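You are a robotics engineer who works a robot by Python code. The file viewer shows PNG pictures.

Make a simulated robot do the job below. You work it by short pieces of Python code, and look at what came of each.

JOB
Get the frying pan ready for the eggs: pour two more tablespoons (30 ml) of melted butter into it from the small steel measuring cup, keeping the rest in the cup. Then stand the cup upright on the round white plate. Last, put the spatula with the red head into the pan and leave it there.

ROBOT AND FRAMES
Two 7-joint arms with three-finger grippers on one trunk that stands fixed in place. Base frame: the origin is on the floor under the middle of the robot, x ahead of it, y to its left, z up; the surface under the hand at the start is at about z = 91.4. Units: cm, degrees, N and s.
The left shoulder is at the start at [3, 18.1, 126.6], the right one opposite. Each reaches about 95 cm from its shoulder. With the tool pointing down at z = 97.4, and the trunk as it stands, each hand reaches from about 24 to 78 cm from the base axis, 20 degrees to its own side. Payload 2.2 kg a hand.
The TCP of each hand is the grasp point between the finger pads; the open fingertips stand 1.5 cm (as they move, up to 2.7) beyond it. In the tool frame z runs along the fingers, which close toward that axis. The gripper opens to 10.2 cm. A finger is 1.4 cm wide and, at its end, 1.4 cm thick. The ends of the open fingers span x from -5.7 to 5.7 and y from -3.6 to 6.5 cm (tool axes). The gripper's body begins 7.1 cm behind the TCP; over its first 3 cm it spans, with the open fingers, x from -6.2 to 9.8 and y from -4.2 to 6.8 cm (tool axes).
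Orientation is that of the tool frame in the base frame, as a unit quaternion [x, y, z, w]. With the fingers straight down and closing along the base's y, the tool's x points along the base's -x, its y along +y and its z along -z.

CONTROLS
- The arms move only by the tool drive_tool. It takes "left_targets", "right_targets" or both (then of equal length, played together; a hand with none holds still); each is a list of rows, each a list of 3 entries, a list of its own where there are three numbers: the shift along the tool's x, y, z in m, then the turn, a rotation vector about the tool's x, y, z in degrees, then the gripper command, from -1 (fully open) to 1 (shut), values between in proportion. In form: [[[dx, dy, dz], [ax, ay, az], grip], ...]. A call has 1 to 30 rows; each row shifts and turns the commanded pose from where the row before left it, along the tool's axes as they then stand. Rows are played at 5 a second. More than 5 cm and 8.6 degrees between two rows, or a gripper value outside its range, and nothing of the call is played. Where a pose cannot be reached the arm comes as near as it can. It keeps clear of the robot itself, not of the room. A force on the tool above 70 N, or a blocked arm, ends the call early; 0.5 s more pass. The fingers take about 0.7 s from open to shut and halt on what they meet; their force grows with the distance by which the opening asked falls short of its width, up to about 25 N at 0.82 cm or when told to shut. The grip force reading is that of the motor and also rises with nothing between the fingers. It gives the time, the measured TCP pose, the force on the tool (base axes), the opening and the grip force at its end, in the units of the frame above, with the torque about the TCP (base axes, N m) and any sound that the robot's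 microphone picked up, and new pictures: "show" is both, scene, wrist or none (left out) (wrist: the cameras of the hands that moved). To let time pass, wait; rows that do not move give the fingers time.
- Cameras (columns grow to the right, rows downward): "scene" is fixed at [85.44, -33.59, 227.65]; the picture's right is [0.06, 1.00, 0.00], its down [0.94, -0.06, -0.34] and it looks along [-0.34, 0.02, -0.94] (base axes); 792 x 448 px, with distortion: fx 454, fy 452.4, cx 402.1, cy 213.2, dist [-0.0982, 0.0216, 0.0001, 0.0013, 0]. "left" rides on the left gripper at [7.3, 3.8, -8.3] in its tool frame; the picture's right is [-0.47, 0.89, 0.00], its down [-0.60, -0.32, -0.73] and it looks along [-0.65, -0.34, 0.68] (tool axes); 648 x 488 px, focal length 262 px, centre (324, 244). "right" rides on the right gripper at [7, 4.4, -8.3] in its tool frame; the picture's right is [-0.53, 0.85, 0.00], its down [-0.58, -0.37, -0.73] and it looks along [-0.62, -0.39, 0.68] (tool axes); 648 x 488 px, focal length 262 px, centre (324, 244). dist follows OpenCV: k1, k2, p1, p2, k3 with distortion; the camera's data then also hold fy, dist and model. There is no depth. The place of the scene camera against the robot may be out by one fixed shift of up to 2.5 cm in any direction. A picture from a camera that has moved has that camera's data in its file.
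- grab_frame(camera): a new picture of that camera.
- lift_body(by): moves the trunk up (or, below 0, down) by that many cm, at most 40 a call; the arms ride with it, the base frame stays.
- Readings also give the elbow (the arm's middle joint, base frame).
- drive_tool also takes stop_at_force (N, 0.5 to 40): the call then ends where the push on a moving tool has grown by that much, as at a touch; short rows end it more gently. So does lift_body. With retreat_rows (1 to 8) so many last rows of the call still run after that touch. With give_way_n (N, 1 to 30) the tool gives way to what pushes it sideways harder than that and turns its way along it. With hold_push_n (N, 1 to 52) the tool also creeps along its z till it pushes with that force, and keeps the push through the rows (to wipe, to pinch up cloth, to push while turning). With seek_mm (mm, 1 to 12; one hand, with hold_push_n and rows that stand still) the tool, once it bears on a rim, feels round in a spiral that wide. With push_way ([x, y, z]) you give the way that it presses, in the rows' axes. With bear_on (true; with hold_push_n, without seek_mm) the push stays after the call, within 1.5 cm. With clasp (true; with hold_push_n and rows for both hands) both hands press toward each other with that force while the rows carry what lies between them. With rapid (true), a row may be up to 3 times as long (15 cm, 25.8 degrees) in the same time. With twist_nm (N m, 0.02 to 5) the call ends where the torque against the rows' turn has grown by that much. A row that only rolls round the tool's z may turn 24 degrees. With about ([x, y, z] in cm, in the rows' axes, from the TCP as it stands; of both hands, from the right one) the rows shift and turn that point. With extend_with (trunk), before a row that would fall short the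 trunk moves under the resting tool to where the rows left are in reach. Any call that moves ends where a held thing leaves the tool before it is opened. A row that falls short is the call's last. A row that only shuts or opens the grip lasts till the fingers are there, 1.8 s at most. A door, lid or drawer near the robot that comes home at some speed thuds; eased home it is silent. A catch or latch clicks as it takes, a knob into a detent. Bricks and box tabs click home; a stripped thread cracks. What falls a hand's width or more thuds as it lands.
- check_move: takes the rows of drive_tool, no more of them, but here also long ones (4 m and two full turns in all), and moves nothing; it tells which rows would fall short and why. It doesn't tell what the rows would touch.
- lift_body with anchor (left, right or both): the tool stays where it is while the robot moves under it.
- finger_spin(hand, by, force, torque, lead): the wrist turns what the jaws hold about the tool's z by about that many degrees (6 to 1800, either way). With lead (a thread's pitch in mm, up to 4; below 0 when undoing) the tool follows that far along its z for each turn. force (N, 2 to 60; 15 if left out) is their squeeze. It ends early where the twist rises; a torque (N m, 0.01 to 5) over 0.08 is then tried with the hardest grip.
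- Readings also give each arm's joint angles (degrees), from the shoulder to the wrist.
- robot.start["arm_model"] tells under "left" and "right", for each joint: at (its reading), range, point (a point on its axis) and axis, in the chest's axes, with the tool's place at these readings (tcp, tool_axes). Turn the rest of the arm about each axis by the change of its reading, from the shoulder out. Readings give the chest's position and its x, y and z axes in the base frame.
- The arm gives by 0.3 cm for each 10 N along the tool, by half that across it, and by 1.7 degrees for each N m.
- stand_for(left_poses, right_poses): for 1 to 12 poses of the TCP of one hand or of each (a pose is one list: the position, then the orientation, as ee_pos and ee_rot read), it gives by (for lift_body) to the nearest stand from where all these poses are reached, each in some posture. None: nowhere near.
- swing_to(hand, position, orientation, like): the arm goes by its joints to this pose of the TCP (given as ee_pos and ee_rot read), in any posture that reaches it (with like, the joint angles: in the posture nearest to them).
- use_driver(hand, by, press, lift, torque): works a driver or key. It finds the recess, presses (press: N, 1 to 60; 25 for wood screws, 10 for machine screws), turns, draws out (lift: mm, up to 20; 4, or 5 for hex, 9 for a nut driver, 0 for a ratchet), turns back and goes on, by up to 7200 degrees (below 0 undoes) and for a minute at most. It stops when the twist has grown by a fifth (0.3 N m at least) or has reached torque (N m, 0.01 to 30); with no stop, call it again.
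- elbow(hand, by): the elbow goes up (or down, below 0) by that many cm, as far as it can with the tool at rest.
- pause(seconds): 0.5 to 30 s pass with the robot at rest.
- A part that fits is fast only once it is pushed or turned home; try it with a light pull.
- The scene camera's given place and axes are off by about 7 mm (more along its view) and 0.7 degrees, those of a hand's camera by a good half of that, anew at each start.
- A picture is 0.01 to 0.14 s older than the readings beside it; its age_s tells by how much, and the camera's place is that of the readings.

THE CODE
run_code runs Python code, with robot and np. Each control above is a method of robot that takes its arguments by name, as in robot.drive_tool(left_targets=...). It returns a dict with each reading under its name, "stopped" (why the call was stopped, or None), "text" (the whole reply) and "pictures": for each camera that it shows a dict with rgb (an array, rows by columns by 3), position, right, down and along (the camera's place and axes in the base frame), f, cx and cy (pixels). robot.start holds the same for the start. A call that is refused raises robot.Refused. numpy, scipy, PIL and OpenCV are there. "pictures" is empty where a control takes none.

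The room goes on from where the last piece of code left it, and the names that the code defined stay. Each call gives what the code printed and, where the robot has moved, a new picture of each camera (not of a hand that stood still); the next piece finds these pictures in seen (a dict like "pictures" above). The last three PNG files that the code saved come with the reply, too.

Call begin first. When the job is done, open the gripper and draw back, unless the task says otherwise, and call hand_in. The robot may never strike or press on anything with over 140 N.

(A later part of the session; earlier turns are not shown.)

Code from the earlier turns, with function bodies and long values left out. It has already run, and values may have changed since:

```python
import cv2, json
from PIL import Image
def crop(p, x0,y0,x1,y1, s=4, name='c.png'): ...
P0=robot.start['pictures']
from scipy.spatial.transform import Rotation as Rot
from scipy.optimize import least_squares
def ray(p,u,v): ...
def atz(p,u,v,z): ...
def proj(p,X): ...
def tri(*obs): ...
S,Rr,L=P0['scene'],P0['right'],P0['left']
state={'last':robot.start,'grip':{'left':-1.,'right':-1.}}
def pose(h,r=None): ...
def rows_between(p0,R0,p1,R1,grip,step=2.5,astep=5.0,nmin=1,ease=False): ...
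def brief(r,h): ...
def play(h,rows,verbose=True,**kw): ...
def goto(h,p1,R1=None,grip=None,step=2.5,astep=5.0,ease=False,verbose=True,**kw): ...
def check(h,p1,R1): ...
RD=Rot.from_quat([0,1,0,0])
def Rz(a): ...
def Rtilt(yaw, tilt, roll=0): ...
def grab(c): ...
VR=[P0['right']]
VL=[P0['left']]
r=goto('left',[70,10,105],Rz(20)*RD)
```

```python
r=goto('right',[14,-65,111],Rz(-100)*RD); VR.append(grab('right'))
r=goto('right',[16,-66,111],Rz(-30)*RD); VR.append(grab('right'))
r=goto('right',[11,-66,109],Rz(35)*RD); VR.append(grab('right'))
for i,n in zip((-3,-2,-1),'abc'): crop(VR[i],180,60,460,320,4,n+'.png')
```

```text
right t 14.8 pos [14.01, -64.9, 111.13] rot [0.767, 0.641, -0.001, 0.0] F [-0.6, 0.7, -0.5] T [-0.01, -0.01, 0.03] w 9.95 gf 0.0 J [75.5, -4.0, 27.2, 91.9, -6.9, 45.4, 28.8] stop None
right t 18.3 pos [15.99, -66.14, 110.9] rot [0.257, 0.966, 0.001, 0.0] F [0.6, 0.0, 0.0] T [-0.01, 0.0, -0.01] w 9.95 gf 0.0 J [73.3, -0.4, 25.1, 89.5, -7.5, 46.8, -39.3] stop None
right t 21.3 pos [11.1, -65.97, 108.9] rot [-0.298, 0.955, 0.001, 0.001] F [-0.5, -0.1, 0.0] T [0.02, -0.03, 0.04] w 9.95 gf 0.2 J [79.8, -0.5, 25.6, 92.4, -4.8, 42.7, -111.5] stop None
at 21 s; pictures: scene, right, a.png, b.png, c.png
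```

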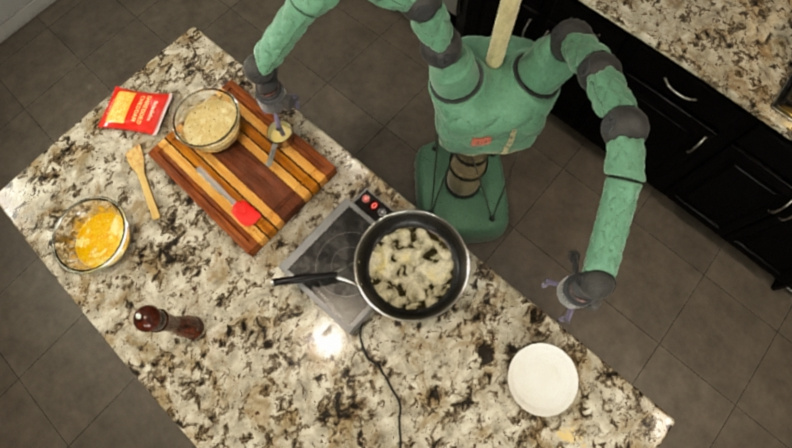

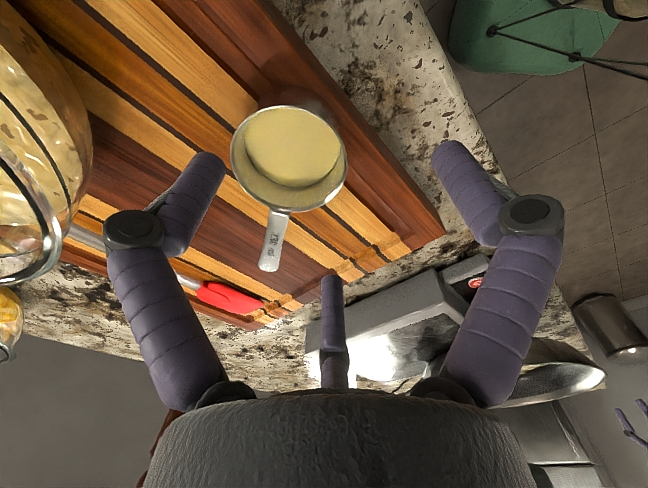

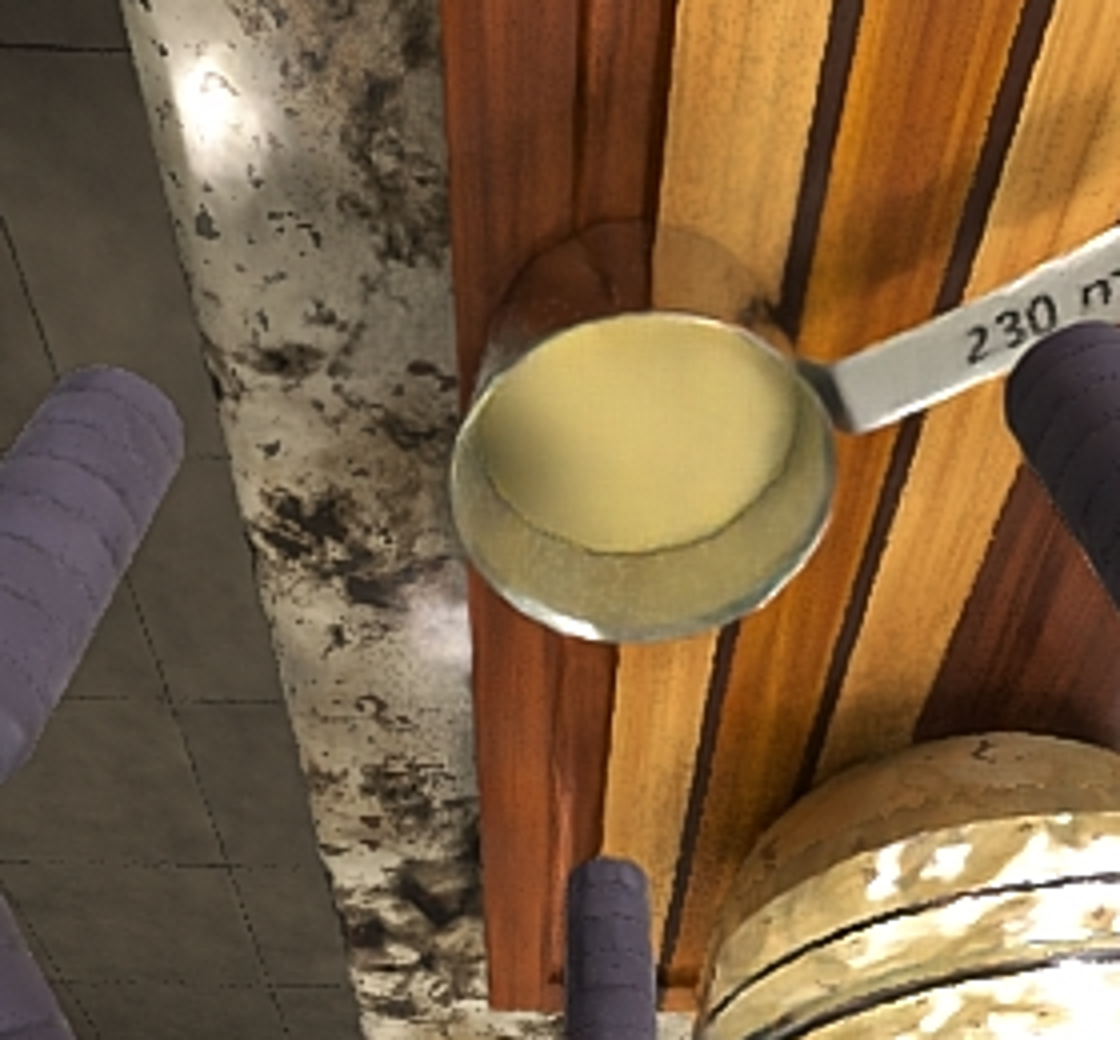

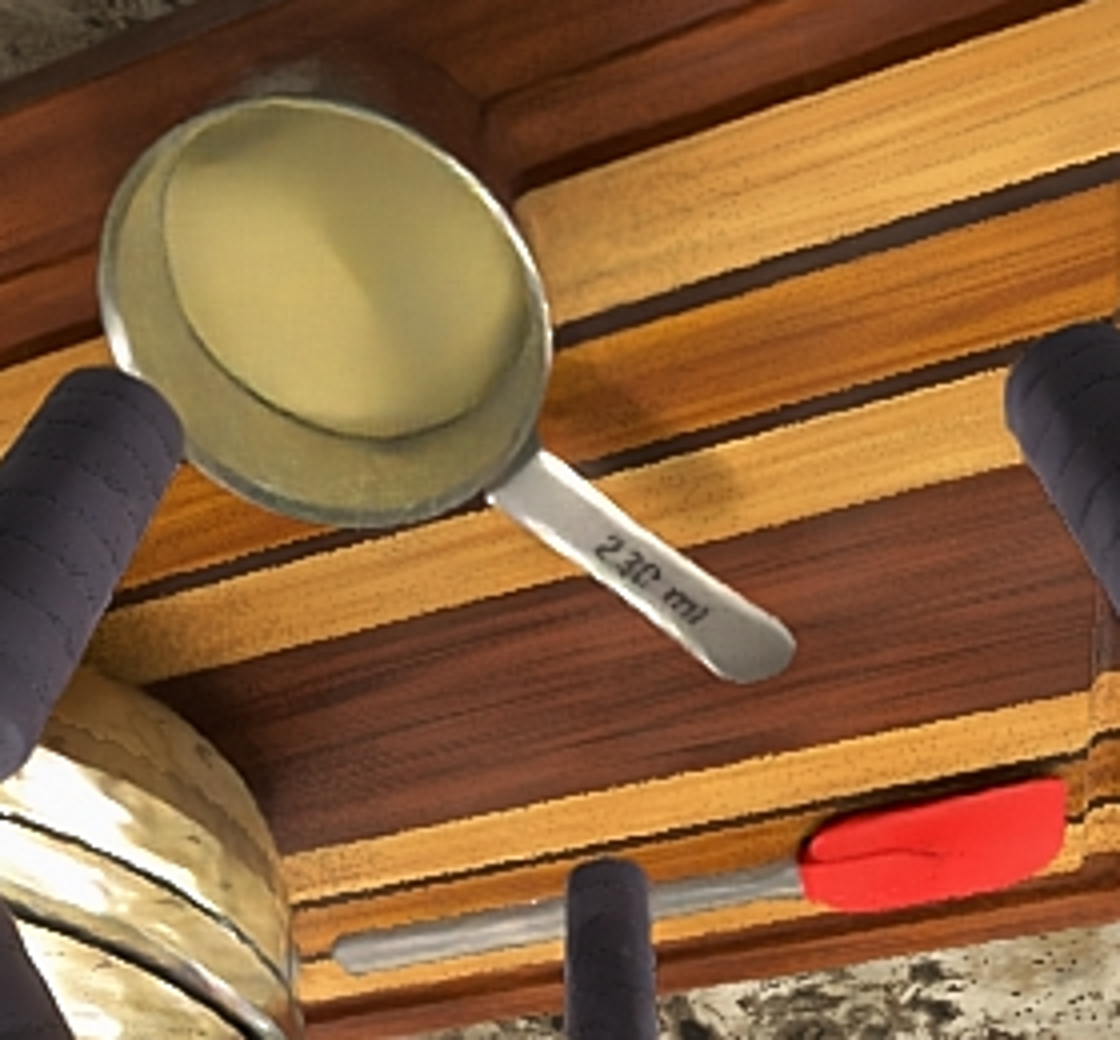

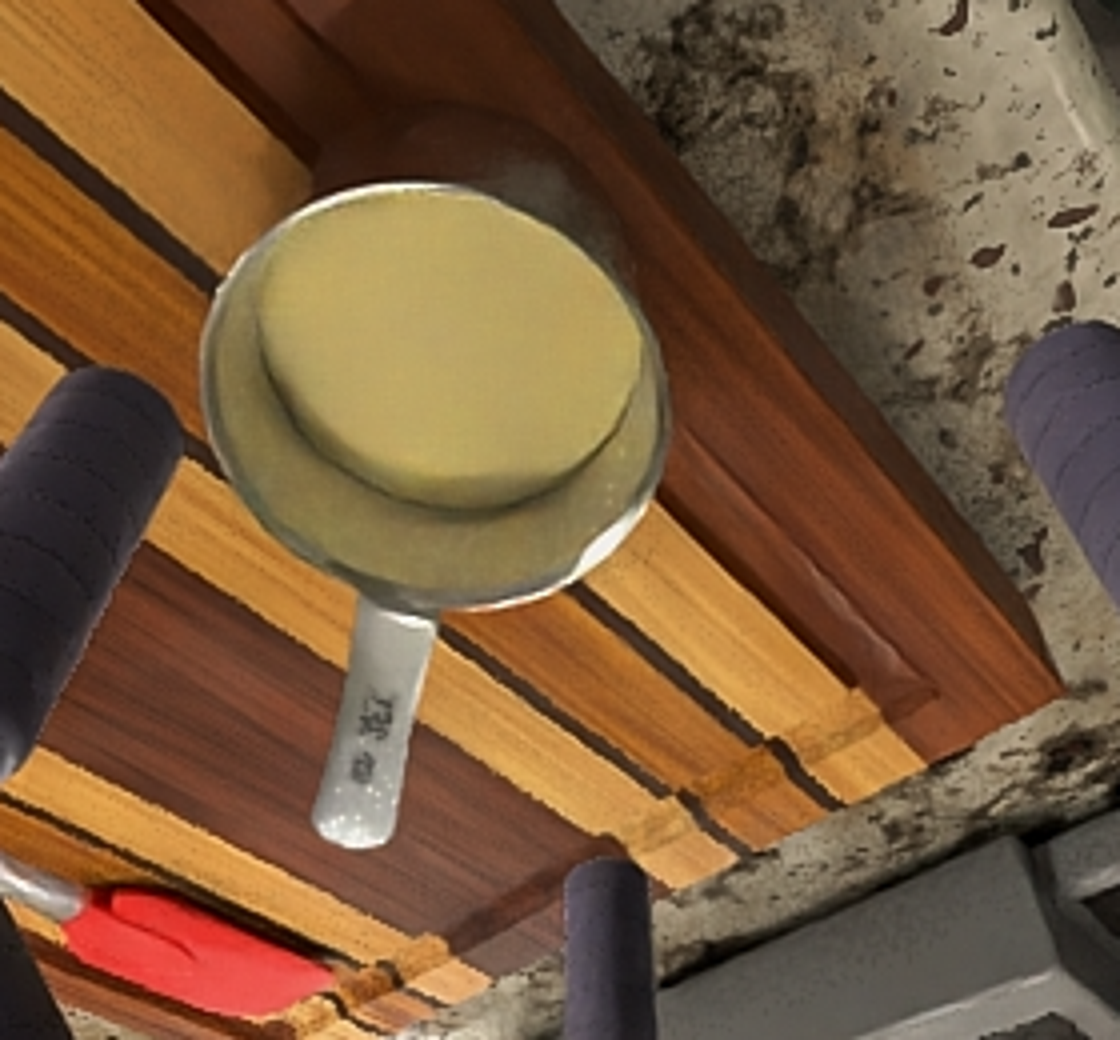

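```python
def cam_adj(p,x):
    # x: 3 shift (cam axes, cm), 3 rot (cam axes, deg)
    M=np.stack([p['right'],p['down'],p['along']],1)
    U,_,Vt=np.linalg.svd(M); M=U@Vt
    q=dict(p); q['position']=np.array(p['position'])+M@x[:3]
    M2=M@Rot.from_rotvec(np.radians(x[3:6])).as_matrix()
    q['right'],q['down'],q['along']=M2.T
    return q
def ortho(p,z,x0,x1,y0,y1,res=0.1):
    xs=np.arange(x0,x1,res); ys=np.arange(y0,y1,res)
    X,Y=np.meshgrid(xs,ys,indexing='ij')
    Pw=np.stack([X.ravel(),Y.ravel(),np.full(X.size,z)],1)
    uv=proj(p,Pw).astype(np.float32)
    bad=((Pw-p['position'])@p['along'])<1; uv[bad]=-10
    m=uv.reshape(len(xs),len(ys),2)
    return cv2.remap(p['rgb'],m[...,0],m[...,1],cv2.INTER_CUBIC), m
def matches(V,box,z=91.4,res=0.1,tol=15):
    sift=cv2.SIFT_create(4000,contrastThreshold=0.02); F=[]
    for p in V:
        im,m=ortho(p,z,*box,res)
        mask=((m[...,0]>3)&(m[...,0]<644)&(m[...,1]>3)&(m[...,1]<380)).astype(np.uint8)
        k,d=sift.detectAndCompute(cv2.cvtColor(im,cv2.COLOR_RGB2GRAY),mask)
        pts=np.array([a.pt for a in k])
        W=np.stack([box[0]+pts[:,1]*res,box[2]+pts[:,0]*res,np.full(len(pts),z)],1)
        F.append((pts,d,proj(p,W)))
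    out=[]; bf=cv2.BFMatcher()
    for i in range(len(V)):
        for j in range(i+1,len(V)):
            mm=[a for a,b in bf.knnMatch(F[i][1],F[j][1],k=2) if a.distance<0.75*b.distance and np.linalg.norm(F[i][0][a.queryIdx]-F[j][0][a.trainIdx])<tol]
            if len(mm)<8: continue
            A=np.float32([F[i][0][a.queryIdx] for a in mm]);B=np.float32([F[j][0][a.trainIdx] for a in mm])
            H,inl=cv2.findHomography(A,B,cv2.RANSAC,1.5)
            if inl is None: continue
            mm=[a for a,k in zip(mm,inl.ravel()) if k]
            out.append((i,j,np.array([F[i][2][a.queryIdx] for a in mm]),np.array([F[j][2][a.trainIdx] for a in mm])))
    return out
def atz_v(p,uv,z):
    uv=np.array(uv,float)
    d=np.array(p['along'])[None]+((uv[:,0]-p['cx'])/p['f'])[:,None]*np.array(p['right'])+((uv[:,1]-p['cy'])/p['f'])[:,None]*np.array(p['down'])
    return p['position']+d*((z-p['position'][2])/d[:,2])[:,None]
def calib(V,M):
    n=len(V)
    def res(x):
        C=[cam_adj(p,x[:6]+x[7+6*i:13+6*i]) for i,p in enumerate(V)]
        o=[]
        for i,j,a,b in M:
            w=min(1,np.sqrt(30/len(a)))
            o.append(w*(proj(C[j],atz_v(C[i],a,x[6]))-b).ravel()/0.7); o.append(w*(proj(C[i],atz_v(C[j],b,x[6]))-a).ravel()/0.7)
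        o.append(x[:3]/0.3);o.append(x[3:6]/0.35);o.append([(x[6]-91.4)/0.2])
        o.append((x[7:].reshape(n,6)/np.array([.05,.05,.05,.12,.12,.12])).ravel())
        return np.concatenate(o)
    x0=np.zeros(7+6*n);x0[6]=91.4
    s=least_squares(res,x0,loss='soft_l1')
    print('rms',np.sqrt(np.mean(res(x0)**2)),np.sqrt(np.mean(s.fun**2)))
    return s.x
MR=matches(VR,(-25,70,-110,-25))
print([(i,j,len(a)) for i,j,a,b in MR])
xr=calib(VR,MR); print(xr[:7]); print(xr[7:].reshape(-1,6))
```

```text
[(0, 1, 148), (0, 2, 83), (0, 3, 21), (0, 5, 32), (0, 6, 27), (1, 2, 122), (1, 3, 52), (1, 4, 19), (1, 5, 38), (1, 6, 32), (2, 3, 38), (2, 5, 31), (2, 6, 55), (3, 4, 27), (3, 5, 66), (3, 6, 28), (4, 5, 11), (4, 6, 9), (5, 6, 18)]
rms 1.7454752439065004 0.7695327759213576
[-0.3   0.04 -0.39 -0.13  0.17  0.27 91.3 ]
[[-0.05  0.02  0.02 -0.06 -0.04 -0.04]
 [ 0.04 -0.04 -0.02  0.01 -0.01  0.03]
 [-0.05  0.01 -0.03 -0.07 -0.01  0.04]
 [-0.03 -0.01  0.04  0.08  0.03 -0.03]
 [ 0.    0.04 -0.13  0.13  0.06 -0.02]
 [ 0.07 -0.1   0.05 -0.02  0.02  0.2 ]
 [ 0.01  0.03 -0.   -0.04 -0.03 -0.07]]
at 21 s; pictures: none, as the robot has not moved
```

```python
CR=[cam_adj(p,xr[:6]+xr[7+6*i:13+6*i]) for i,p in enumerate(VR)]
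def px(pts,x0,y0,s=4): return np.array(pts,float)/s+np.array([x0,y0])-0.5
rim={2:px([(189,330),(230,232),(355,173),(500,213),(570,280),(592,380),(560,462),(400,527),(300,497),(220,420)],200,80),
3:px([(288,545),(320,475),(440,426),(550,452),(604,510),(560,640),(450,673),(340,635)],200,80),
4:px([(450,480),(480,392),(560,333),(650,311),(760,338),(836,470),(780,590),(640,643),(520,612)],180,60),
5:px([(98,270),(150,147),(280,95),(420,130),(520,230),(553,340),(380,528),(240,500),(120,365)],180,60),
6:px([(199,360),(240,255),(400,182),(540,225),(640,320),(672,420),(630,535),(500,607),(280,545),(220,450)],180,60)}
liq={2:px([(232,275),(260,365),(330,420),(410,440),(490,420),(545,372)],200,80),
3:px([(322,505),(370,560),(460,587),(540,565),(582,525)],200,80),
4:px([(485,470),(540,535),(620,553),(720,525),(785,455)],180,60),
5:px([(163,220),(185,330),(260,405),(370,438),(470,410),(525,330)],180,60),
6:px([(260,330),(300,425),(380,490),(470,512),(560,480),(630,400)],180,60)}
base={2:px([(385,90),(290,135),(470,112)],200,80),3:px([(380,348),(460,326),(530,335)],200,80),4:px([(520,275),(570,232),(630,218),(700,232),(755,280)],180,60),6:px([(380,118),(470,102),(560,140)],180,60)}
def circ_res(C,D,c,z,r):
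    o=[]
    t=np.linspace(0,2*np.pi,720)
    W=np.stack([c[0]+r*np.cos(t),c[1]+r*np.sin(t),np.full(720,z)],1)
    for i,uv in D.items():
        q=proj(C[i],W)
        for a in uv:
            k=np.argmin(np.linalg.norm(q[:-1]-a,axis=1)); tg=q[k+1]-q[k]; tg/=np.linalg.norm(tg)
            o.append(tg[0]*(a-q[k])[1]-tg[1]*(a-q[k])[0])
    return np.array(o)
s=least_squares(lambda x:circ_res(CR,rim,x[:2],x[2],x[3]),[12,-67,103,3.7]); print('rim',s.x,np.std(s.fun)); rimfit=s.x
s=least_squares(lambda x:circ_res(CR,liq,x[:2],x[2],x[3]),[12,-67,101,3.5]); print('liq',s.x,np.std(s.fun)); liqfit=s.x
s=least_squares(lambda x:circ_res(CR,liq,rimfit[:2],x[0],x[1]),[101,3.5]); print('liq c',s.x,np.std(s.fun))
s=least_squares(lambda x:circ_res(CR,base,rimfit[:2],x[0],x[1]),[96,3]); print('base',s.x,np.std(s.fun)); basefit=s.x
def T(*o): return tri(*[(CR[i],*px([p],*((200,80) if i in(2,3) else (180,60)))[0]) for i,p in o])
print('handle tip',T((2,(556,738)),(3,(901,648)),(5,(775,673)),(6,(352,848))))
print('handle root L',T((2,(436,540)),(4,(857,432)),(5,(490,497)),(6,(361,600))))
print('handle root R',T((2,(503,524)),(4,(832,368)),(5,(543,450)),(6,(437,622))))
print('text 2',T((2,(500,608)),(4,(980,345)),(5,(610,550)),(6,(378,703))))
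print('board corner',tri((CR[0],391,64),(CR[1],447.5,127),(CR[6],445.3,232.5)))
```

```text
rim [ 12.23 -68.63 101.43   3.96] 0.7236350165202646
liq [ 12.17 -68.63  98.58   3.6 ] 0.631342819743607
liq c [98.54  3.61] 0.7302352548922778
base [96.17  3.51] 0.8429139652319377
handle tip (array([ 24.38, -71.71, 101.15]), [0.21, 0.23, 0.15, 0.19])
handle root L (array([ 16.23, -70.44, 101.22]), [0.08, 0.05, 0.12, 0.0])
handle root R (array([ 16.64, -68.9 , 101.31]), [0.04, 0.02, 0.08, 0.05])
text 2 (array([ 18.91, -70.34, 101.37]), [0.05, 0.03, 0.03, 0.06])
board corner (array([ 22.85, -51.73,  96.29]), [0.31, 0.07, 0.26])
at 21 s; pictures: none, as the robot has not moved
```

```python
r=goto('right',[12,-64,118],RD)
r=goto('left',[72,2,118],Rtilt(10,15,-35)); VL.append(grab('left'))
r=goto('left',[66,-8,118],Rz(-35)*RD); VL.append(grab('left'))
r=goto('left',[58,-14,118],Rz(-60)*RD); VL.append(grab('left'))
Image.fromarray(np.hstack([VL[-3]['rgb'],VL[-2]['rgb']])).save('a.png')
```

```text
right t 23.1 pos [11.88, -63.9, 117.91] rot [-0.003, 1.0, -0.003, 0.0] F [-0.5, 0.4, -0.1] T [0.0, 0.03, -0.01] w 9.95 gf 0.0 J [77.2, -9.5, 21.8, 95.1, -5.5, 52.7, -74.9] stop None
left t 25.1 pos [71.83, 2.0, 118.06] rot [-0.378, 0.916, -0.029, 0.128] F [-0.1, -0.4, -0.3] T [0.02, 0.01, 0.0] w 9.99 gf 0.1 J [-18.1, 55.2, 0.3, 59.3, -29.8, 60.5, 74.1] stop None
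left t 29.0 pos [66.24, -7.9, 117.85] rot [0.301, 0.954, -0.001, 0.0] F [0.0, 0.3, 0.0] T [-0.04, 0.02, -0.01] w 9.99 gf 0.0 J [-24.9, 66.1, -3.7, 47.4, -18.3, 79.3, -5.3] stop None
left t 30.5 pos [57.99, -13.95, 118.27] rot [0.5, 0.866, -0.001, 0.001] F [0.0, 0.6, 0.3] T [-0.01, 0.04, 0.03] w 9.99 gf 0.0 J [-32.6, 55.3, 2.3, 63.4, -17.7, 70.7, -19.9] stop None
at 31 s; pictures: scene, right, left, a.png
```

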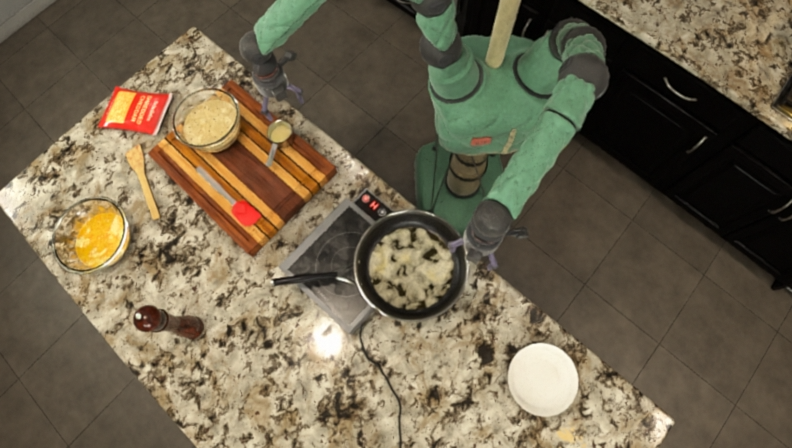

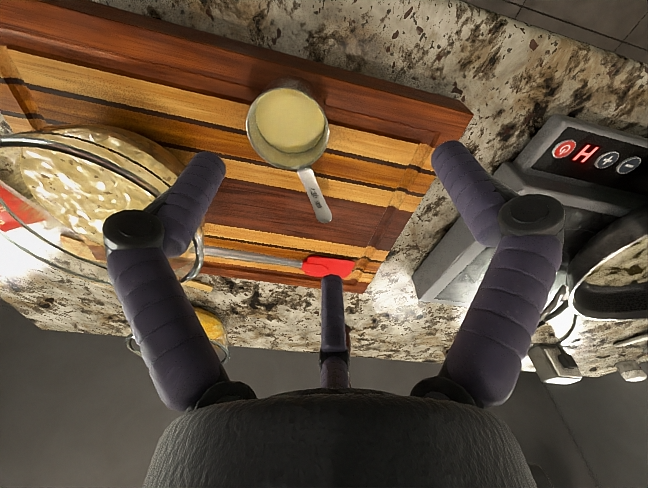

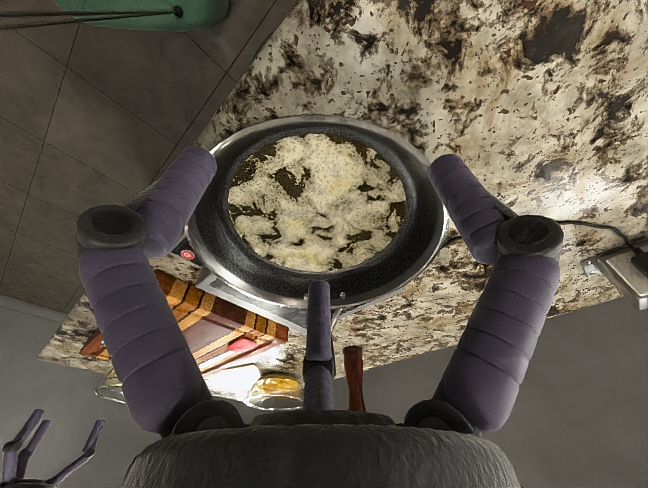

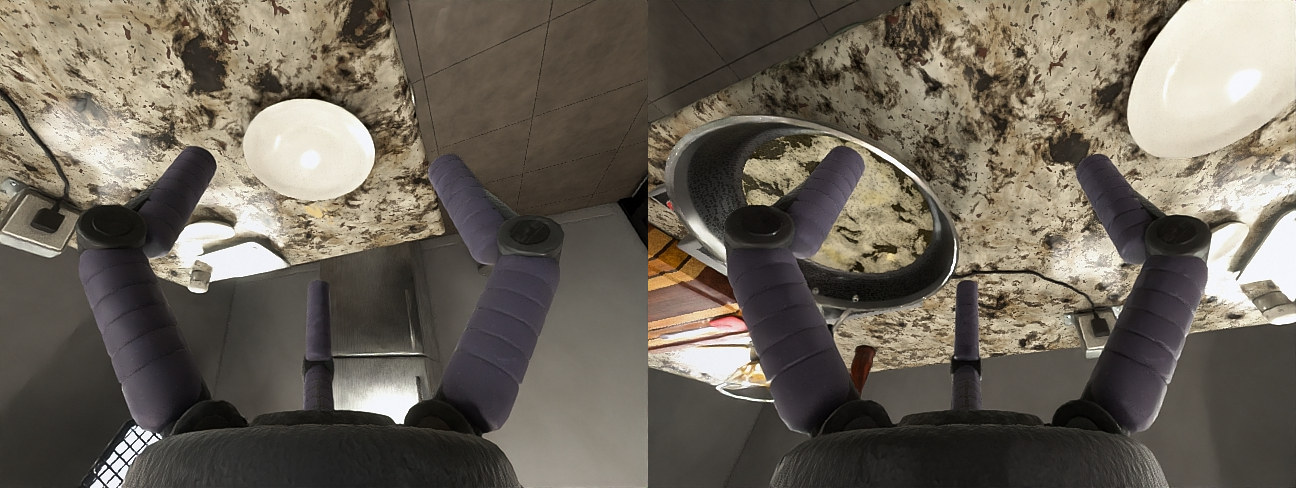

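```python
ML=matches(VL,(40,130,-60,40),res=0.12)
print([(i,j,len(a)) for i,j,a,b in ML])
xl=calib(VL,ML); print(xl[:7])
CL=[cam_adj(p,xl[:6]+xl[7+6*i:13+6*i]) for i,p in enumerate(VL)]
plate={1:np.array([(247,217),(265,191),(302,180),(340,190),(363,222),(348,252),(308,264),(265,249)],float),
2:np.array([(231,277),(255,249),(305,239),(355,250),(381,281),(360,314),(250,310)],float),
3:np.array([(243,145),(260,112),(303,99),(350,111),(375,152),(358,187),(318,200),(268,186)],float)}
s=least_squares(lambda x:circ_res(CL,plate,x[:2],x[2],x[3]),[90,5,93,10]); print('plate',s.x,np.std(s.fun)); platefit=s.x
pan={0:np.array([(32,108),(50,62),(108,42),(200,73),(262,130),(282,185),(265,232),(205,249),(60,180)],float),
5:np.array([(230,137),(313,114),(400,135),(447,215),(410,279),(350,305),(260,298),(195,255)],float),
4:np.array([(665-648,175),(700-648,127),(750-648,115),(850-648,138),(930-648,192),(959-648,250),(930-648,296),(870-648,311)],float)}
s=least_squares(lambda x:circ_res(CL,pan,x[:2],x[2],x[3]),[55,-30,103,15]); print('pan',s.x,np.std(s.fun)); panfit=s.x
but={0:np.array([(96,120),(110,85),(137,73),(210,97),(247,130),(261,170),(250,203),(205,218),(110,160)],float),
5:np.array([(229,200),(250,156),(315,133),(380,155),(406,205),(385,250),(320,272),(255,253)],float)}
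s=least_squares(lambda x:circ_res(CL,but,x[:2],x[2],x[3]),[55,-30,99,11]); print('butter',s.x,np.std(s.fun)); butfit=s.x
def circ(c,z,r,n=90):
    t=np.linspace(0,2*np.pi,n); return np.stack([c[0]+r*np.cos(t),c[1]+r*np.sin(t),np.full(n,z)],1)
def overlay(p,curves,box=None,s=2,name=None):
    box=box or (0,0,p['rgb'].shape[1],p['rgb'].shape[0])
    im=cv2.resize(p['rgb'][box[1]:box[3],box[0]:box[2]],None,fx=s,fy=s,interpolation=cv2.INTER_CUBIC)
    for W in curves:
        for q in proj(p,W):
            if np.all(np.abs(q)<1e4): cv2.circle(im,tuple(int(round(v)) for v in (q+0.5-box[:2])*s-0.5),1,(0,255,255),-1)
    if name: Image.fromarray(im).save(name)
    return im
cs=[circ(f[:2],f[2],f[3]) for f in (platefit,panfit,butfit,rimfit)]
overlay(CL[4],cs,name='a.png');overlay(CL[5],cs,name='b.png');overlay(S,cs,name='c.png');
```

```text
[(0, 1, 226), (0, 2, 109), (0, 3, 129), (0, 4, 206), (0, 5, 114), (1, 2, 259), (1, 3, 173), (1, 4, 228), (1, 5, 124), (2, 3, 132), (2, 4, 100), (2, 5, 51), (3, 4, 126), (3, 5, 140), (4, 5, 233)]
rms 2.6888169829955975 0.24820470660646585
[ 0.17 -0.06 -0.39  0.19  0.18  0.33 91.44]
plate [90.89  5.14 93.65  9.93] 0.605492064720334
pan [ 57.93 -29.79 104.31  15.81] 1.3936219175721745
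butter [ 57.98 -29.47  99.74  11.88] 1.0220949745209582
at 31 s; pictures: a.png, b.png, c.png
```

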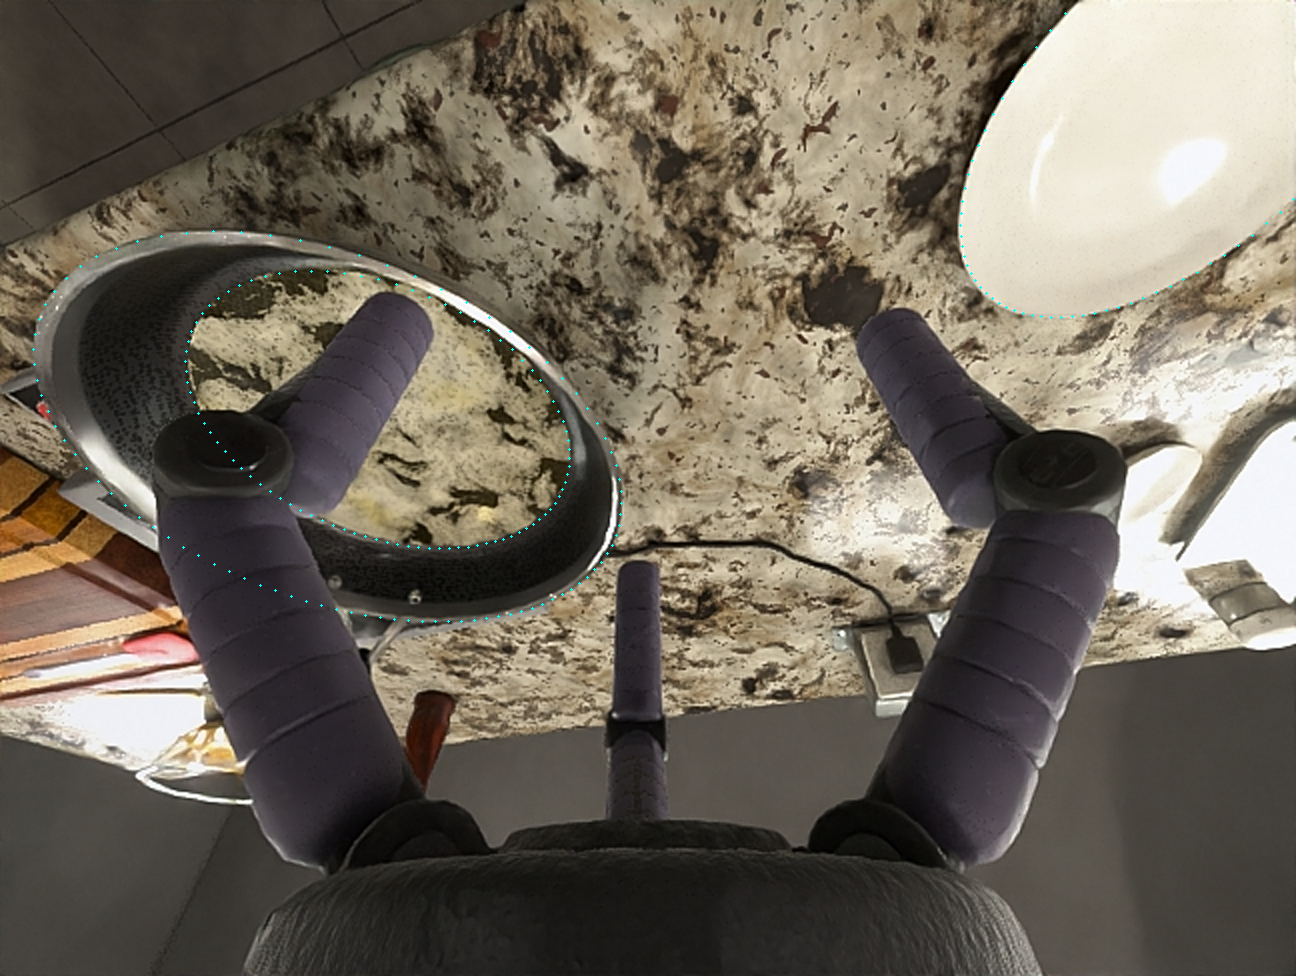

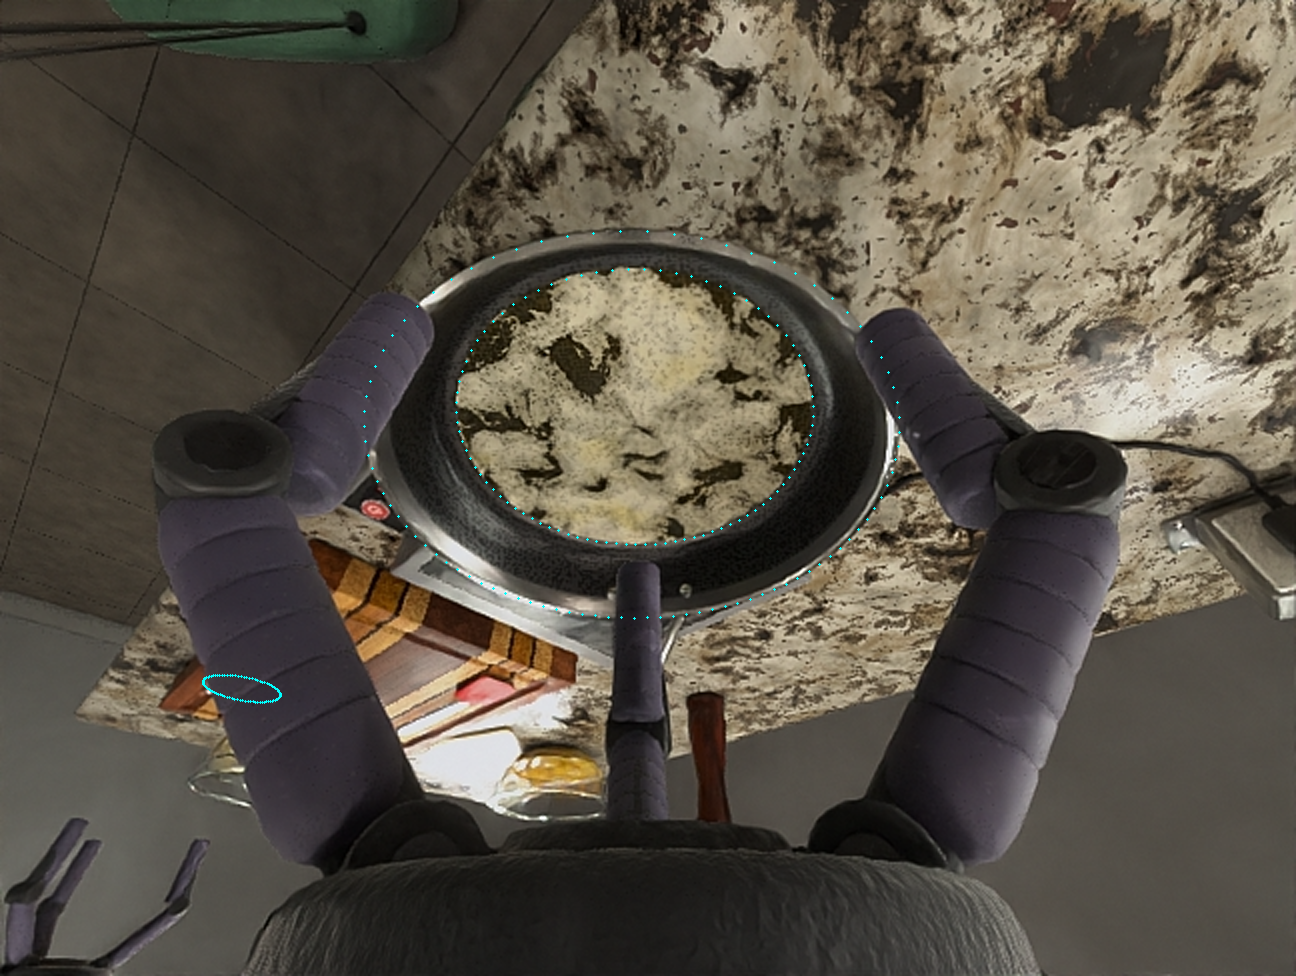

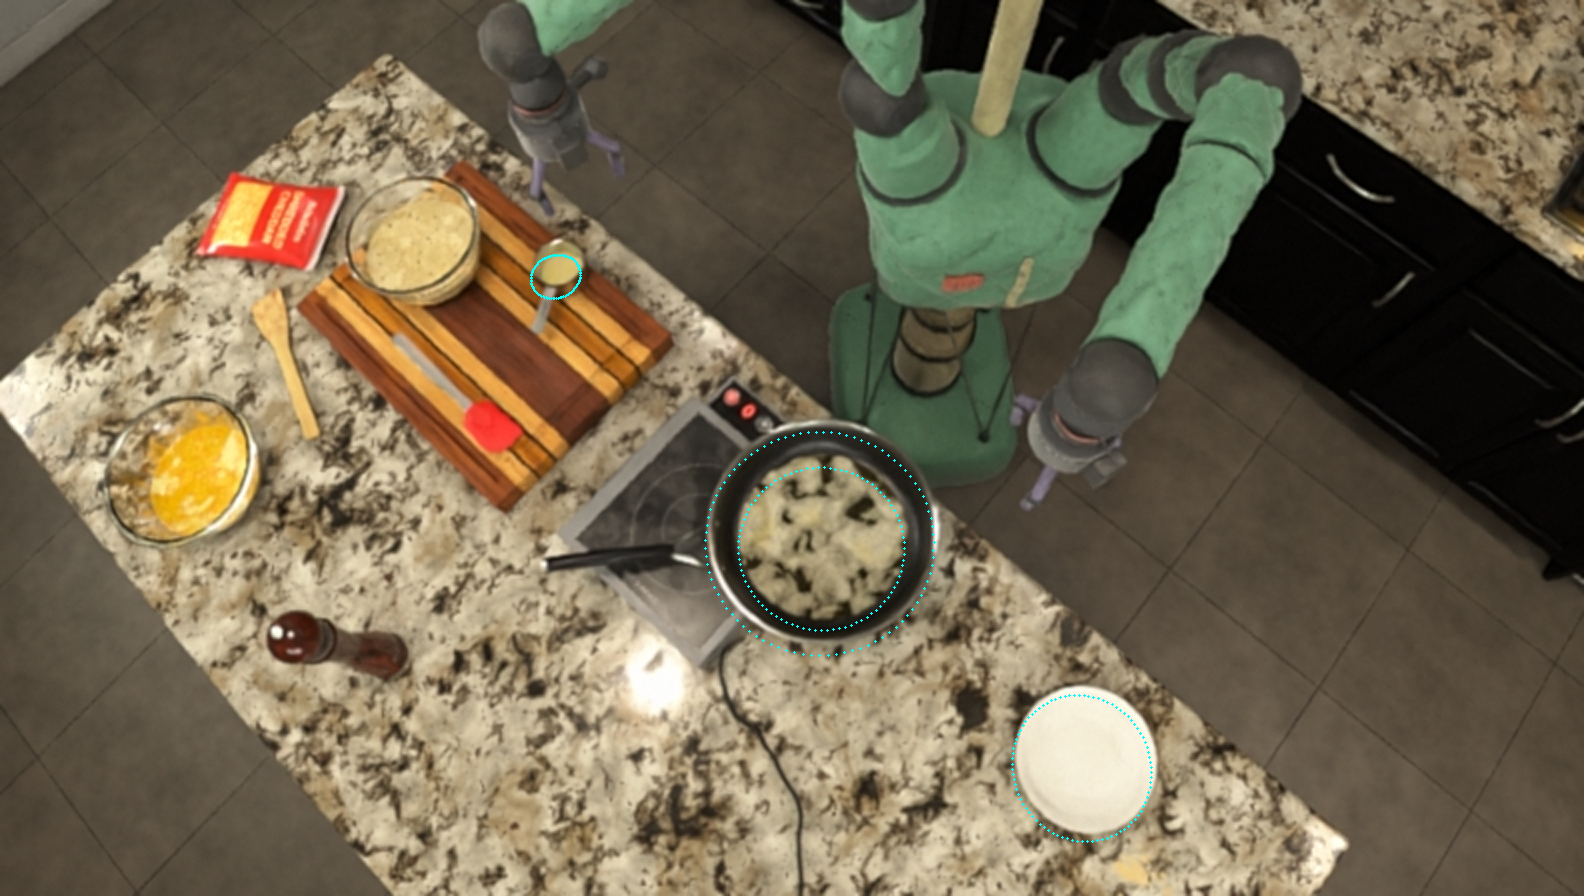

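```python
print('edge',[atz(CL[5],*uv,91.4) for uv in ((297,2),(250,70),(205,135))],[atz(CL[1],*uv,91.4) for uv in ((240,3),(330,105),(470,266))])
def Rlook(h,yaw,tilt):
    # camera on the lower/back side, looking toward heading yaw
    c={'left':27.5,'right':32.2}[h]
    return Rtilt(yaw,tilt,-c)
Rv=Rlook('left',-65,25)
print(check('left',[52,0,112],Rv))
r=goto('left',[52,0,112],Rv)
r=goto('left',[52,0,98],Rv,stop_at_force=6); VL.append(grab('left'))
crop(VL[-1],124,150,524,400,3,'a.png')
```

```text
edge [array([55.46, -8.18, 91.4 ]), array([ 49.83, -14.15,  91.4 ]), array([ 42.44, -21.99,  91.4 ])] [array([62.09, -0.11, 91.4 ]), array([71.52,  9.04, 91.4 ]), array([104.32,  40.41,  91.4 ])]
every row is in reach
left t 32.5 pos [51.88, -0.07, 111.77] rot [0.312, 0.925, -0.154, 0.15] F [-0.3, -0.4, 0.3] T [-0.03, 0.01, 0.03] w 9.99 gf 0.0 J [-13.8, 27.8, 10.3, 107.6, 0.4, 23.6, -25.7] stop None
left t 38.5 pos [51.78, 0.02, 98.2] rot [0.316, 0.924, -0.159, 0.147] F [-0.4, 0.5, 0.7] T [0.01, 0.03, 0.03] w 9.99 gf 0.0 J [-7.6, 39.7, 18.3, 102.4, 10.6, 9.5, -42.3] stop None
at 39 s; pictures: scene, left, a.png
```

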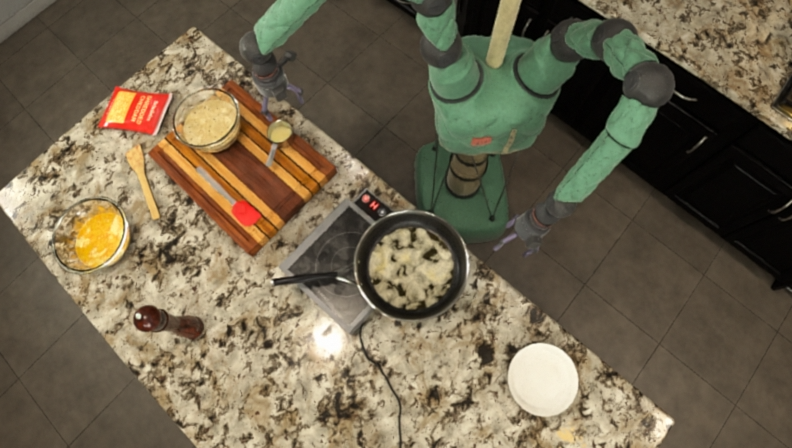

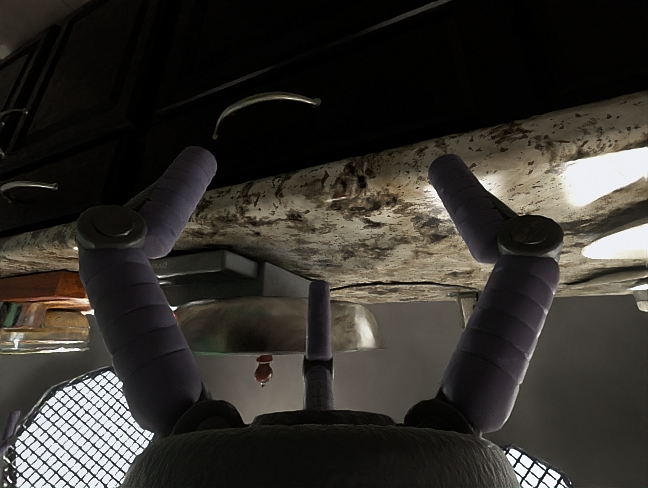

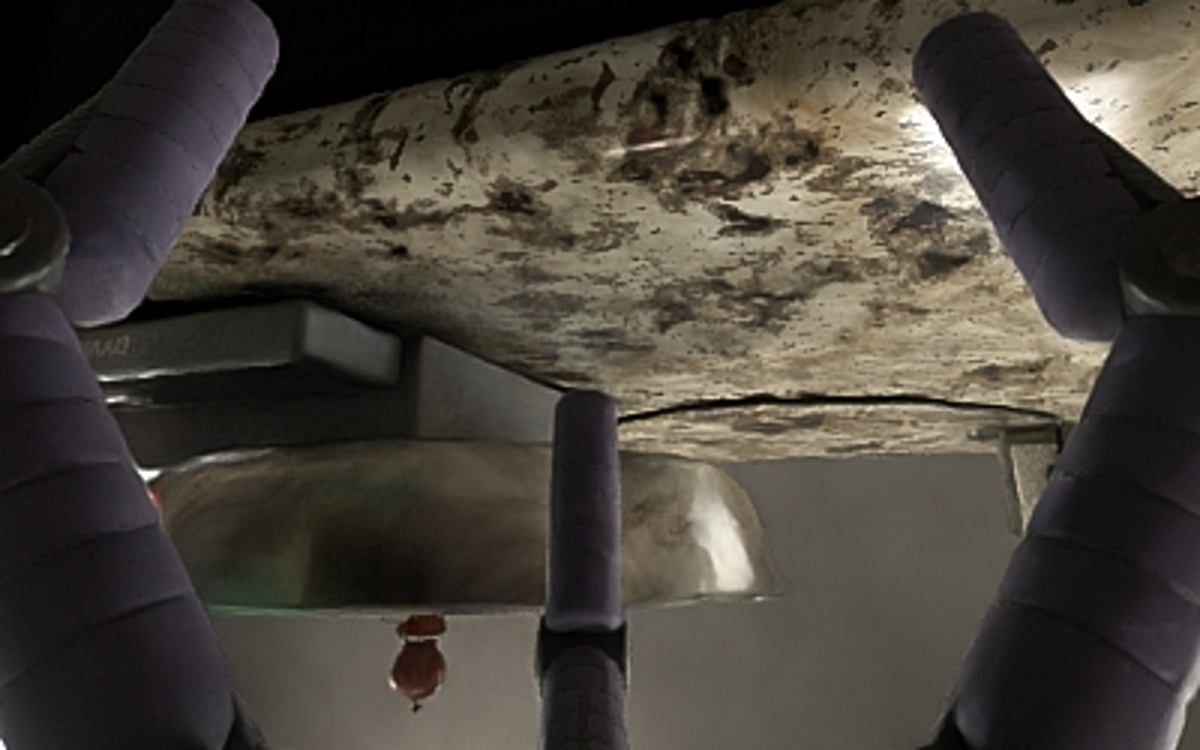

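```python
r=goto('left',[52,0,112],Rv,verbose=False)
Ds=[({0:px([(991,835),(1040,730),(1130,691),(1230,735),(1274,840),(1235,945),(1140,986),(1035,940)],260,170)},platefit),
({0:px([(374,375),(440,225),(610,158),(770,222),(840,375),(770,535),(610,603),(440,540)],260,170)},panfit),
({0:px([(688,365),(705,318),(750,296),(800,318),(810,360),(790,400),(740,417),(700,400)],130,60,5)},rimfit)]
def rs(x):
    C=[cam_adj(S,x)]
    return np.concatenate([circ_res(C,D,f[:2],f[2],f[3]) for D,f in Ds]+[x[:3]/2,x[3:]/0.7])
s=least_squares(rs,np.zeros(6)); xs=s.x; print(xs,np.std(s.fun)); SC=cam_adj(S,xs)
for z in (98.5,):
    A=atz(SC,*px([(78,388)],260,170)[0],z);B=atz(SC,*px([(360,650)],260,170)[0],z);C_=atz(SC,*px([(360,118)],260,170)[0],z)
    D_=B+C_-A; print(A,B,C_,D_)
    e1=(B-A)/np.linalg.norm(B-A); e2=(C_-A)/np.linalg.norm(C_-A)
    print('pan centre margin to edges',(D_[:2]-panfit[:2])@e1[:2],(D_[:2]-panfit[:2])@e2[:2])
CL.append(cam_adj(VL[-1],xl[:6]))
print('corner',tri((CL[-1],124+418/3,150+438/3),(dict(CL[-1],position=CL[-1]['position']),124+418/3+1e-3,150+438/3)) if 0 else atz(CL[-1],124+420/3,150+336/3,91.4+0.5))
print('spatula',[tri((CR[5],*px([a],180,60)[0]),(SC,*px([b],130,60,5)[0])) for a,b in (((333,955),(337,542)),((803,880),(520,718)),((1064,815),(630,800)))])
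print(tri((CR[5],*px([(333,955)],180,60)[0]),(CR[3],*px([(622,938)],200,80)[0])))
```

```text
[ 0.59  1.68  0.99 -0.12 -0.49 -0.25] 0.6269627946347095
[ 55.55 -67.87  98.5 ] [ 75.17 -47.78  98.5 ] [ 35.74 -46.96  98.5 ] [ 55.36 -26.88  98.5 ]
pan centre margin to edges 0.2847620257722943 3.8826148621525025
corner [ 55.29 -30.18  91.9 ]
spatula [(array([ 20.77, -96.85,  96.22]), [0.15, 0.15]), (array([ 34.31, -83.21,  96.88]), [0.12, 0.12]), (array([ 40.1 , -75.96,  96.85]), [0.11, 0.11])]
(array([ 20.55, -96.37,  96.65]), [0.01, 0.01])
at 40 s; pictures: scene, left
```

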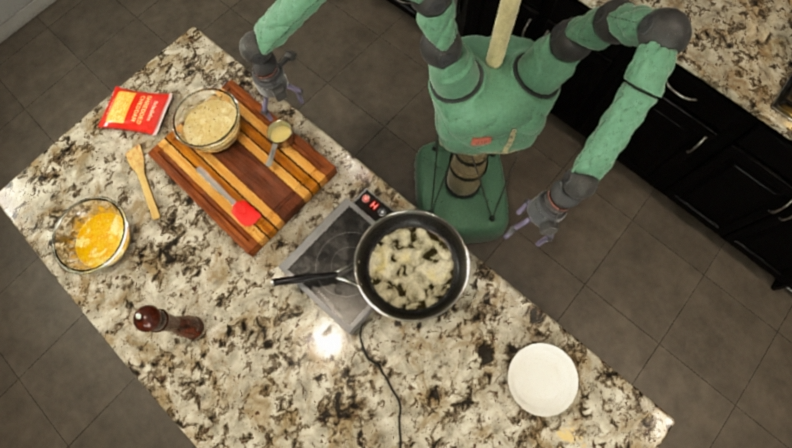

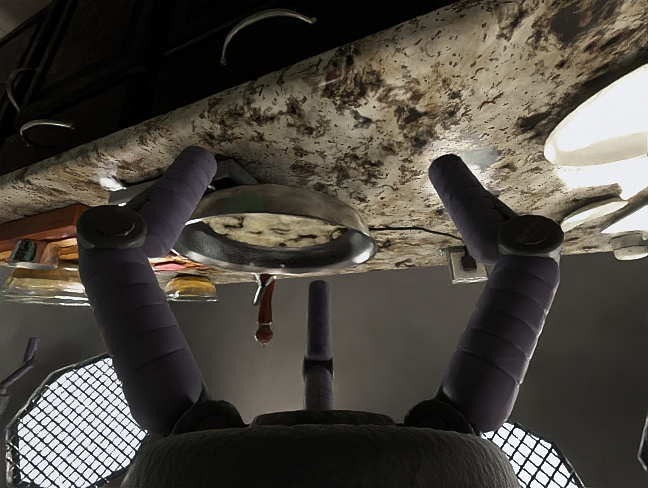

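```python
Z=[[0,0,0],[0,0,0]]
def grip(h,g,n=4,verbose=True,**kw): return play(h,[Z+[float(g)]]*n,verbose,**kw)
ims=[];FG=[]
for g in (-0.55,0.0,0.7,1.0):
    r=grip('left',g,5,verbose=False); p=grab('left'); FG.append((g,r,p)); print(g,r['left_grip_width'],r['left_grip_force']); ims.append(p['rgb'])
Image.fromarray(np.vstack([np.hstack(ims[:2]),np.hstack(ims[2:])])).save('a.png')
r=grip('left',-1,4,verbose=False)
r=robot.pause(seconds=10); print(r['text'])
```

```text
-0.55 7.68 0.1
0.0 4.88 0.0
0.7 1.26 0.1
1.0 0.0 24.5
t: 58.5
left_ee_pos: [52.16, 0.15, 111.9]
left_ee_rot: [0.315, 0.924, -0.156, 0.15]
left_contact_force: [0.5, 0.6, -1.2]
left_mean force: [-0.07, -0.02, -0.06]
left_torque: [0.02, 0.02, 0.0]
left_grip_width: 9.97
left_grip_force: 0.1
left_joint angles: [-13.4, 26.6, 12.1, 106.3, 1.0, 24.2, -27.0]
left_elbow: [25.22, 23.18, 155.44]
right_ee_pos: [11.87, -63.92, 117.93]
right_ee_rot: [-0.003, 1.0, -0.003, 0.0]
right_contact_force: [0.3, 0.1, 0.9]
right_mean force: [0.06, 0.1, 0.09]
right_torque: [0.03, -0.03, -0.01]
right_grip_width: 9.95
right_grip_force: 0.1
right_joint angles: [77.1, -9.4, 21.7, 95.0, -5.6, 52.8, -74.9]
right_elbow: [3.7, -34.69, 158.6]
trunk travel left (down, up): [-35.0, 19.0]
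chest position: [0.26, -0.24, 126.5]
chest axes: [[1.0, 0.0, -0.002], [0.0, 1.0, 0.0015], [0.002, -0.0015, 1.0]]
at 59 s; pictures: scene, a.png
```

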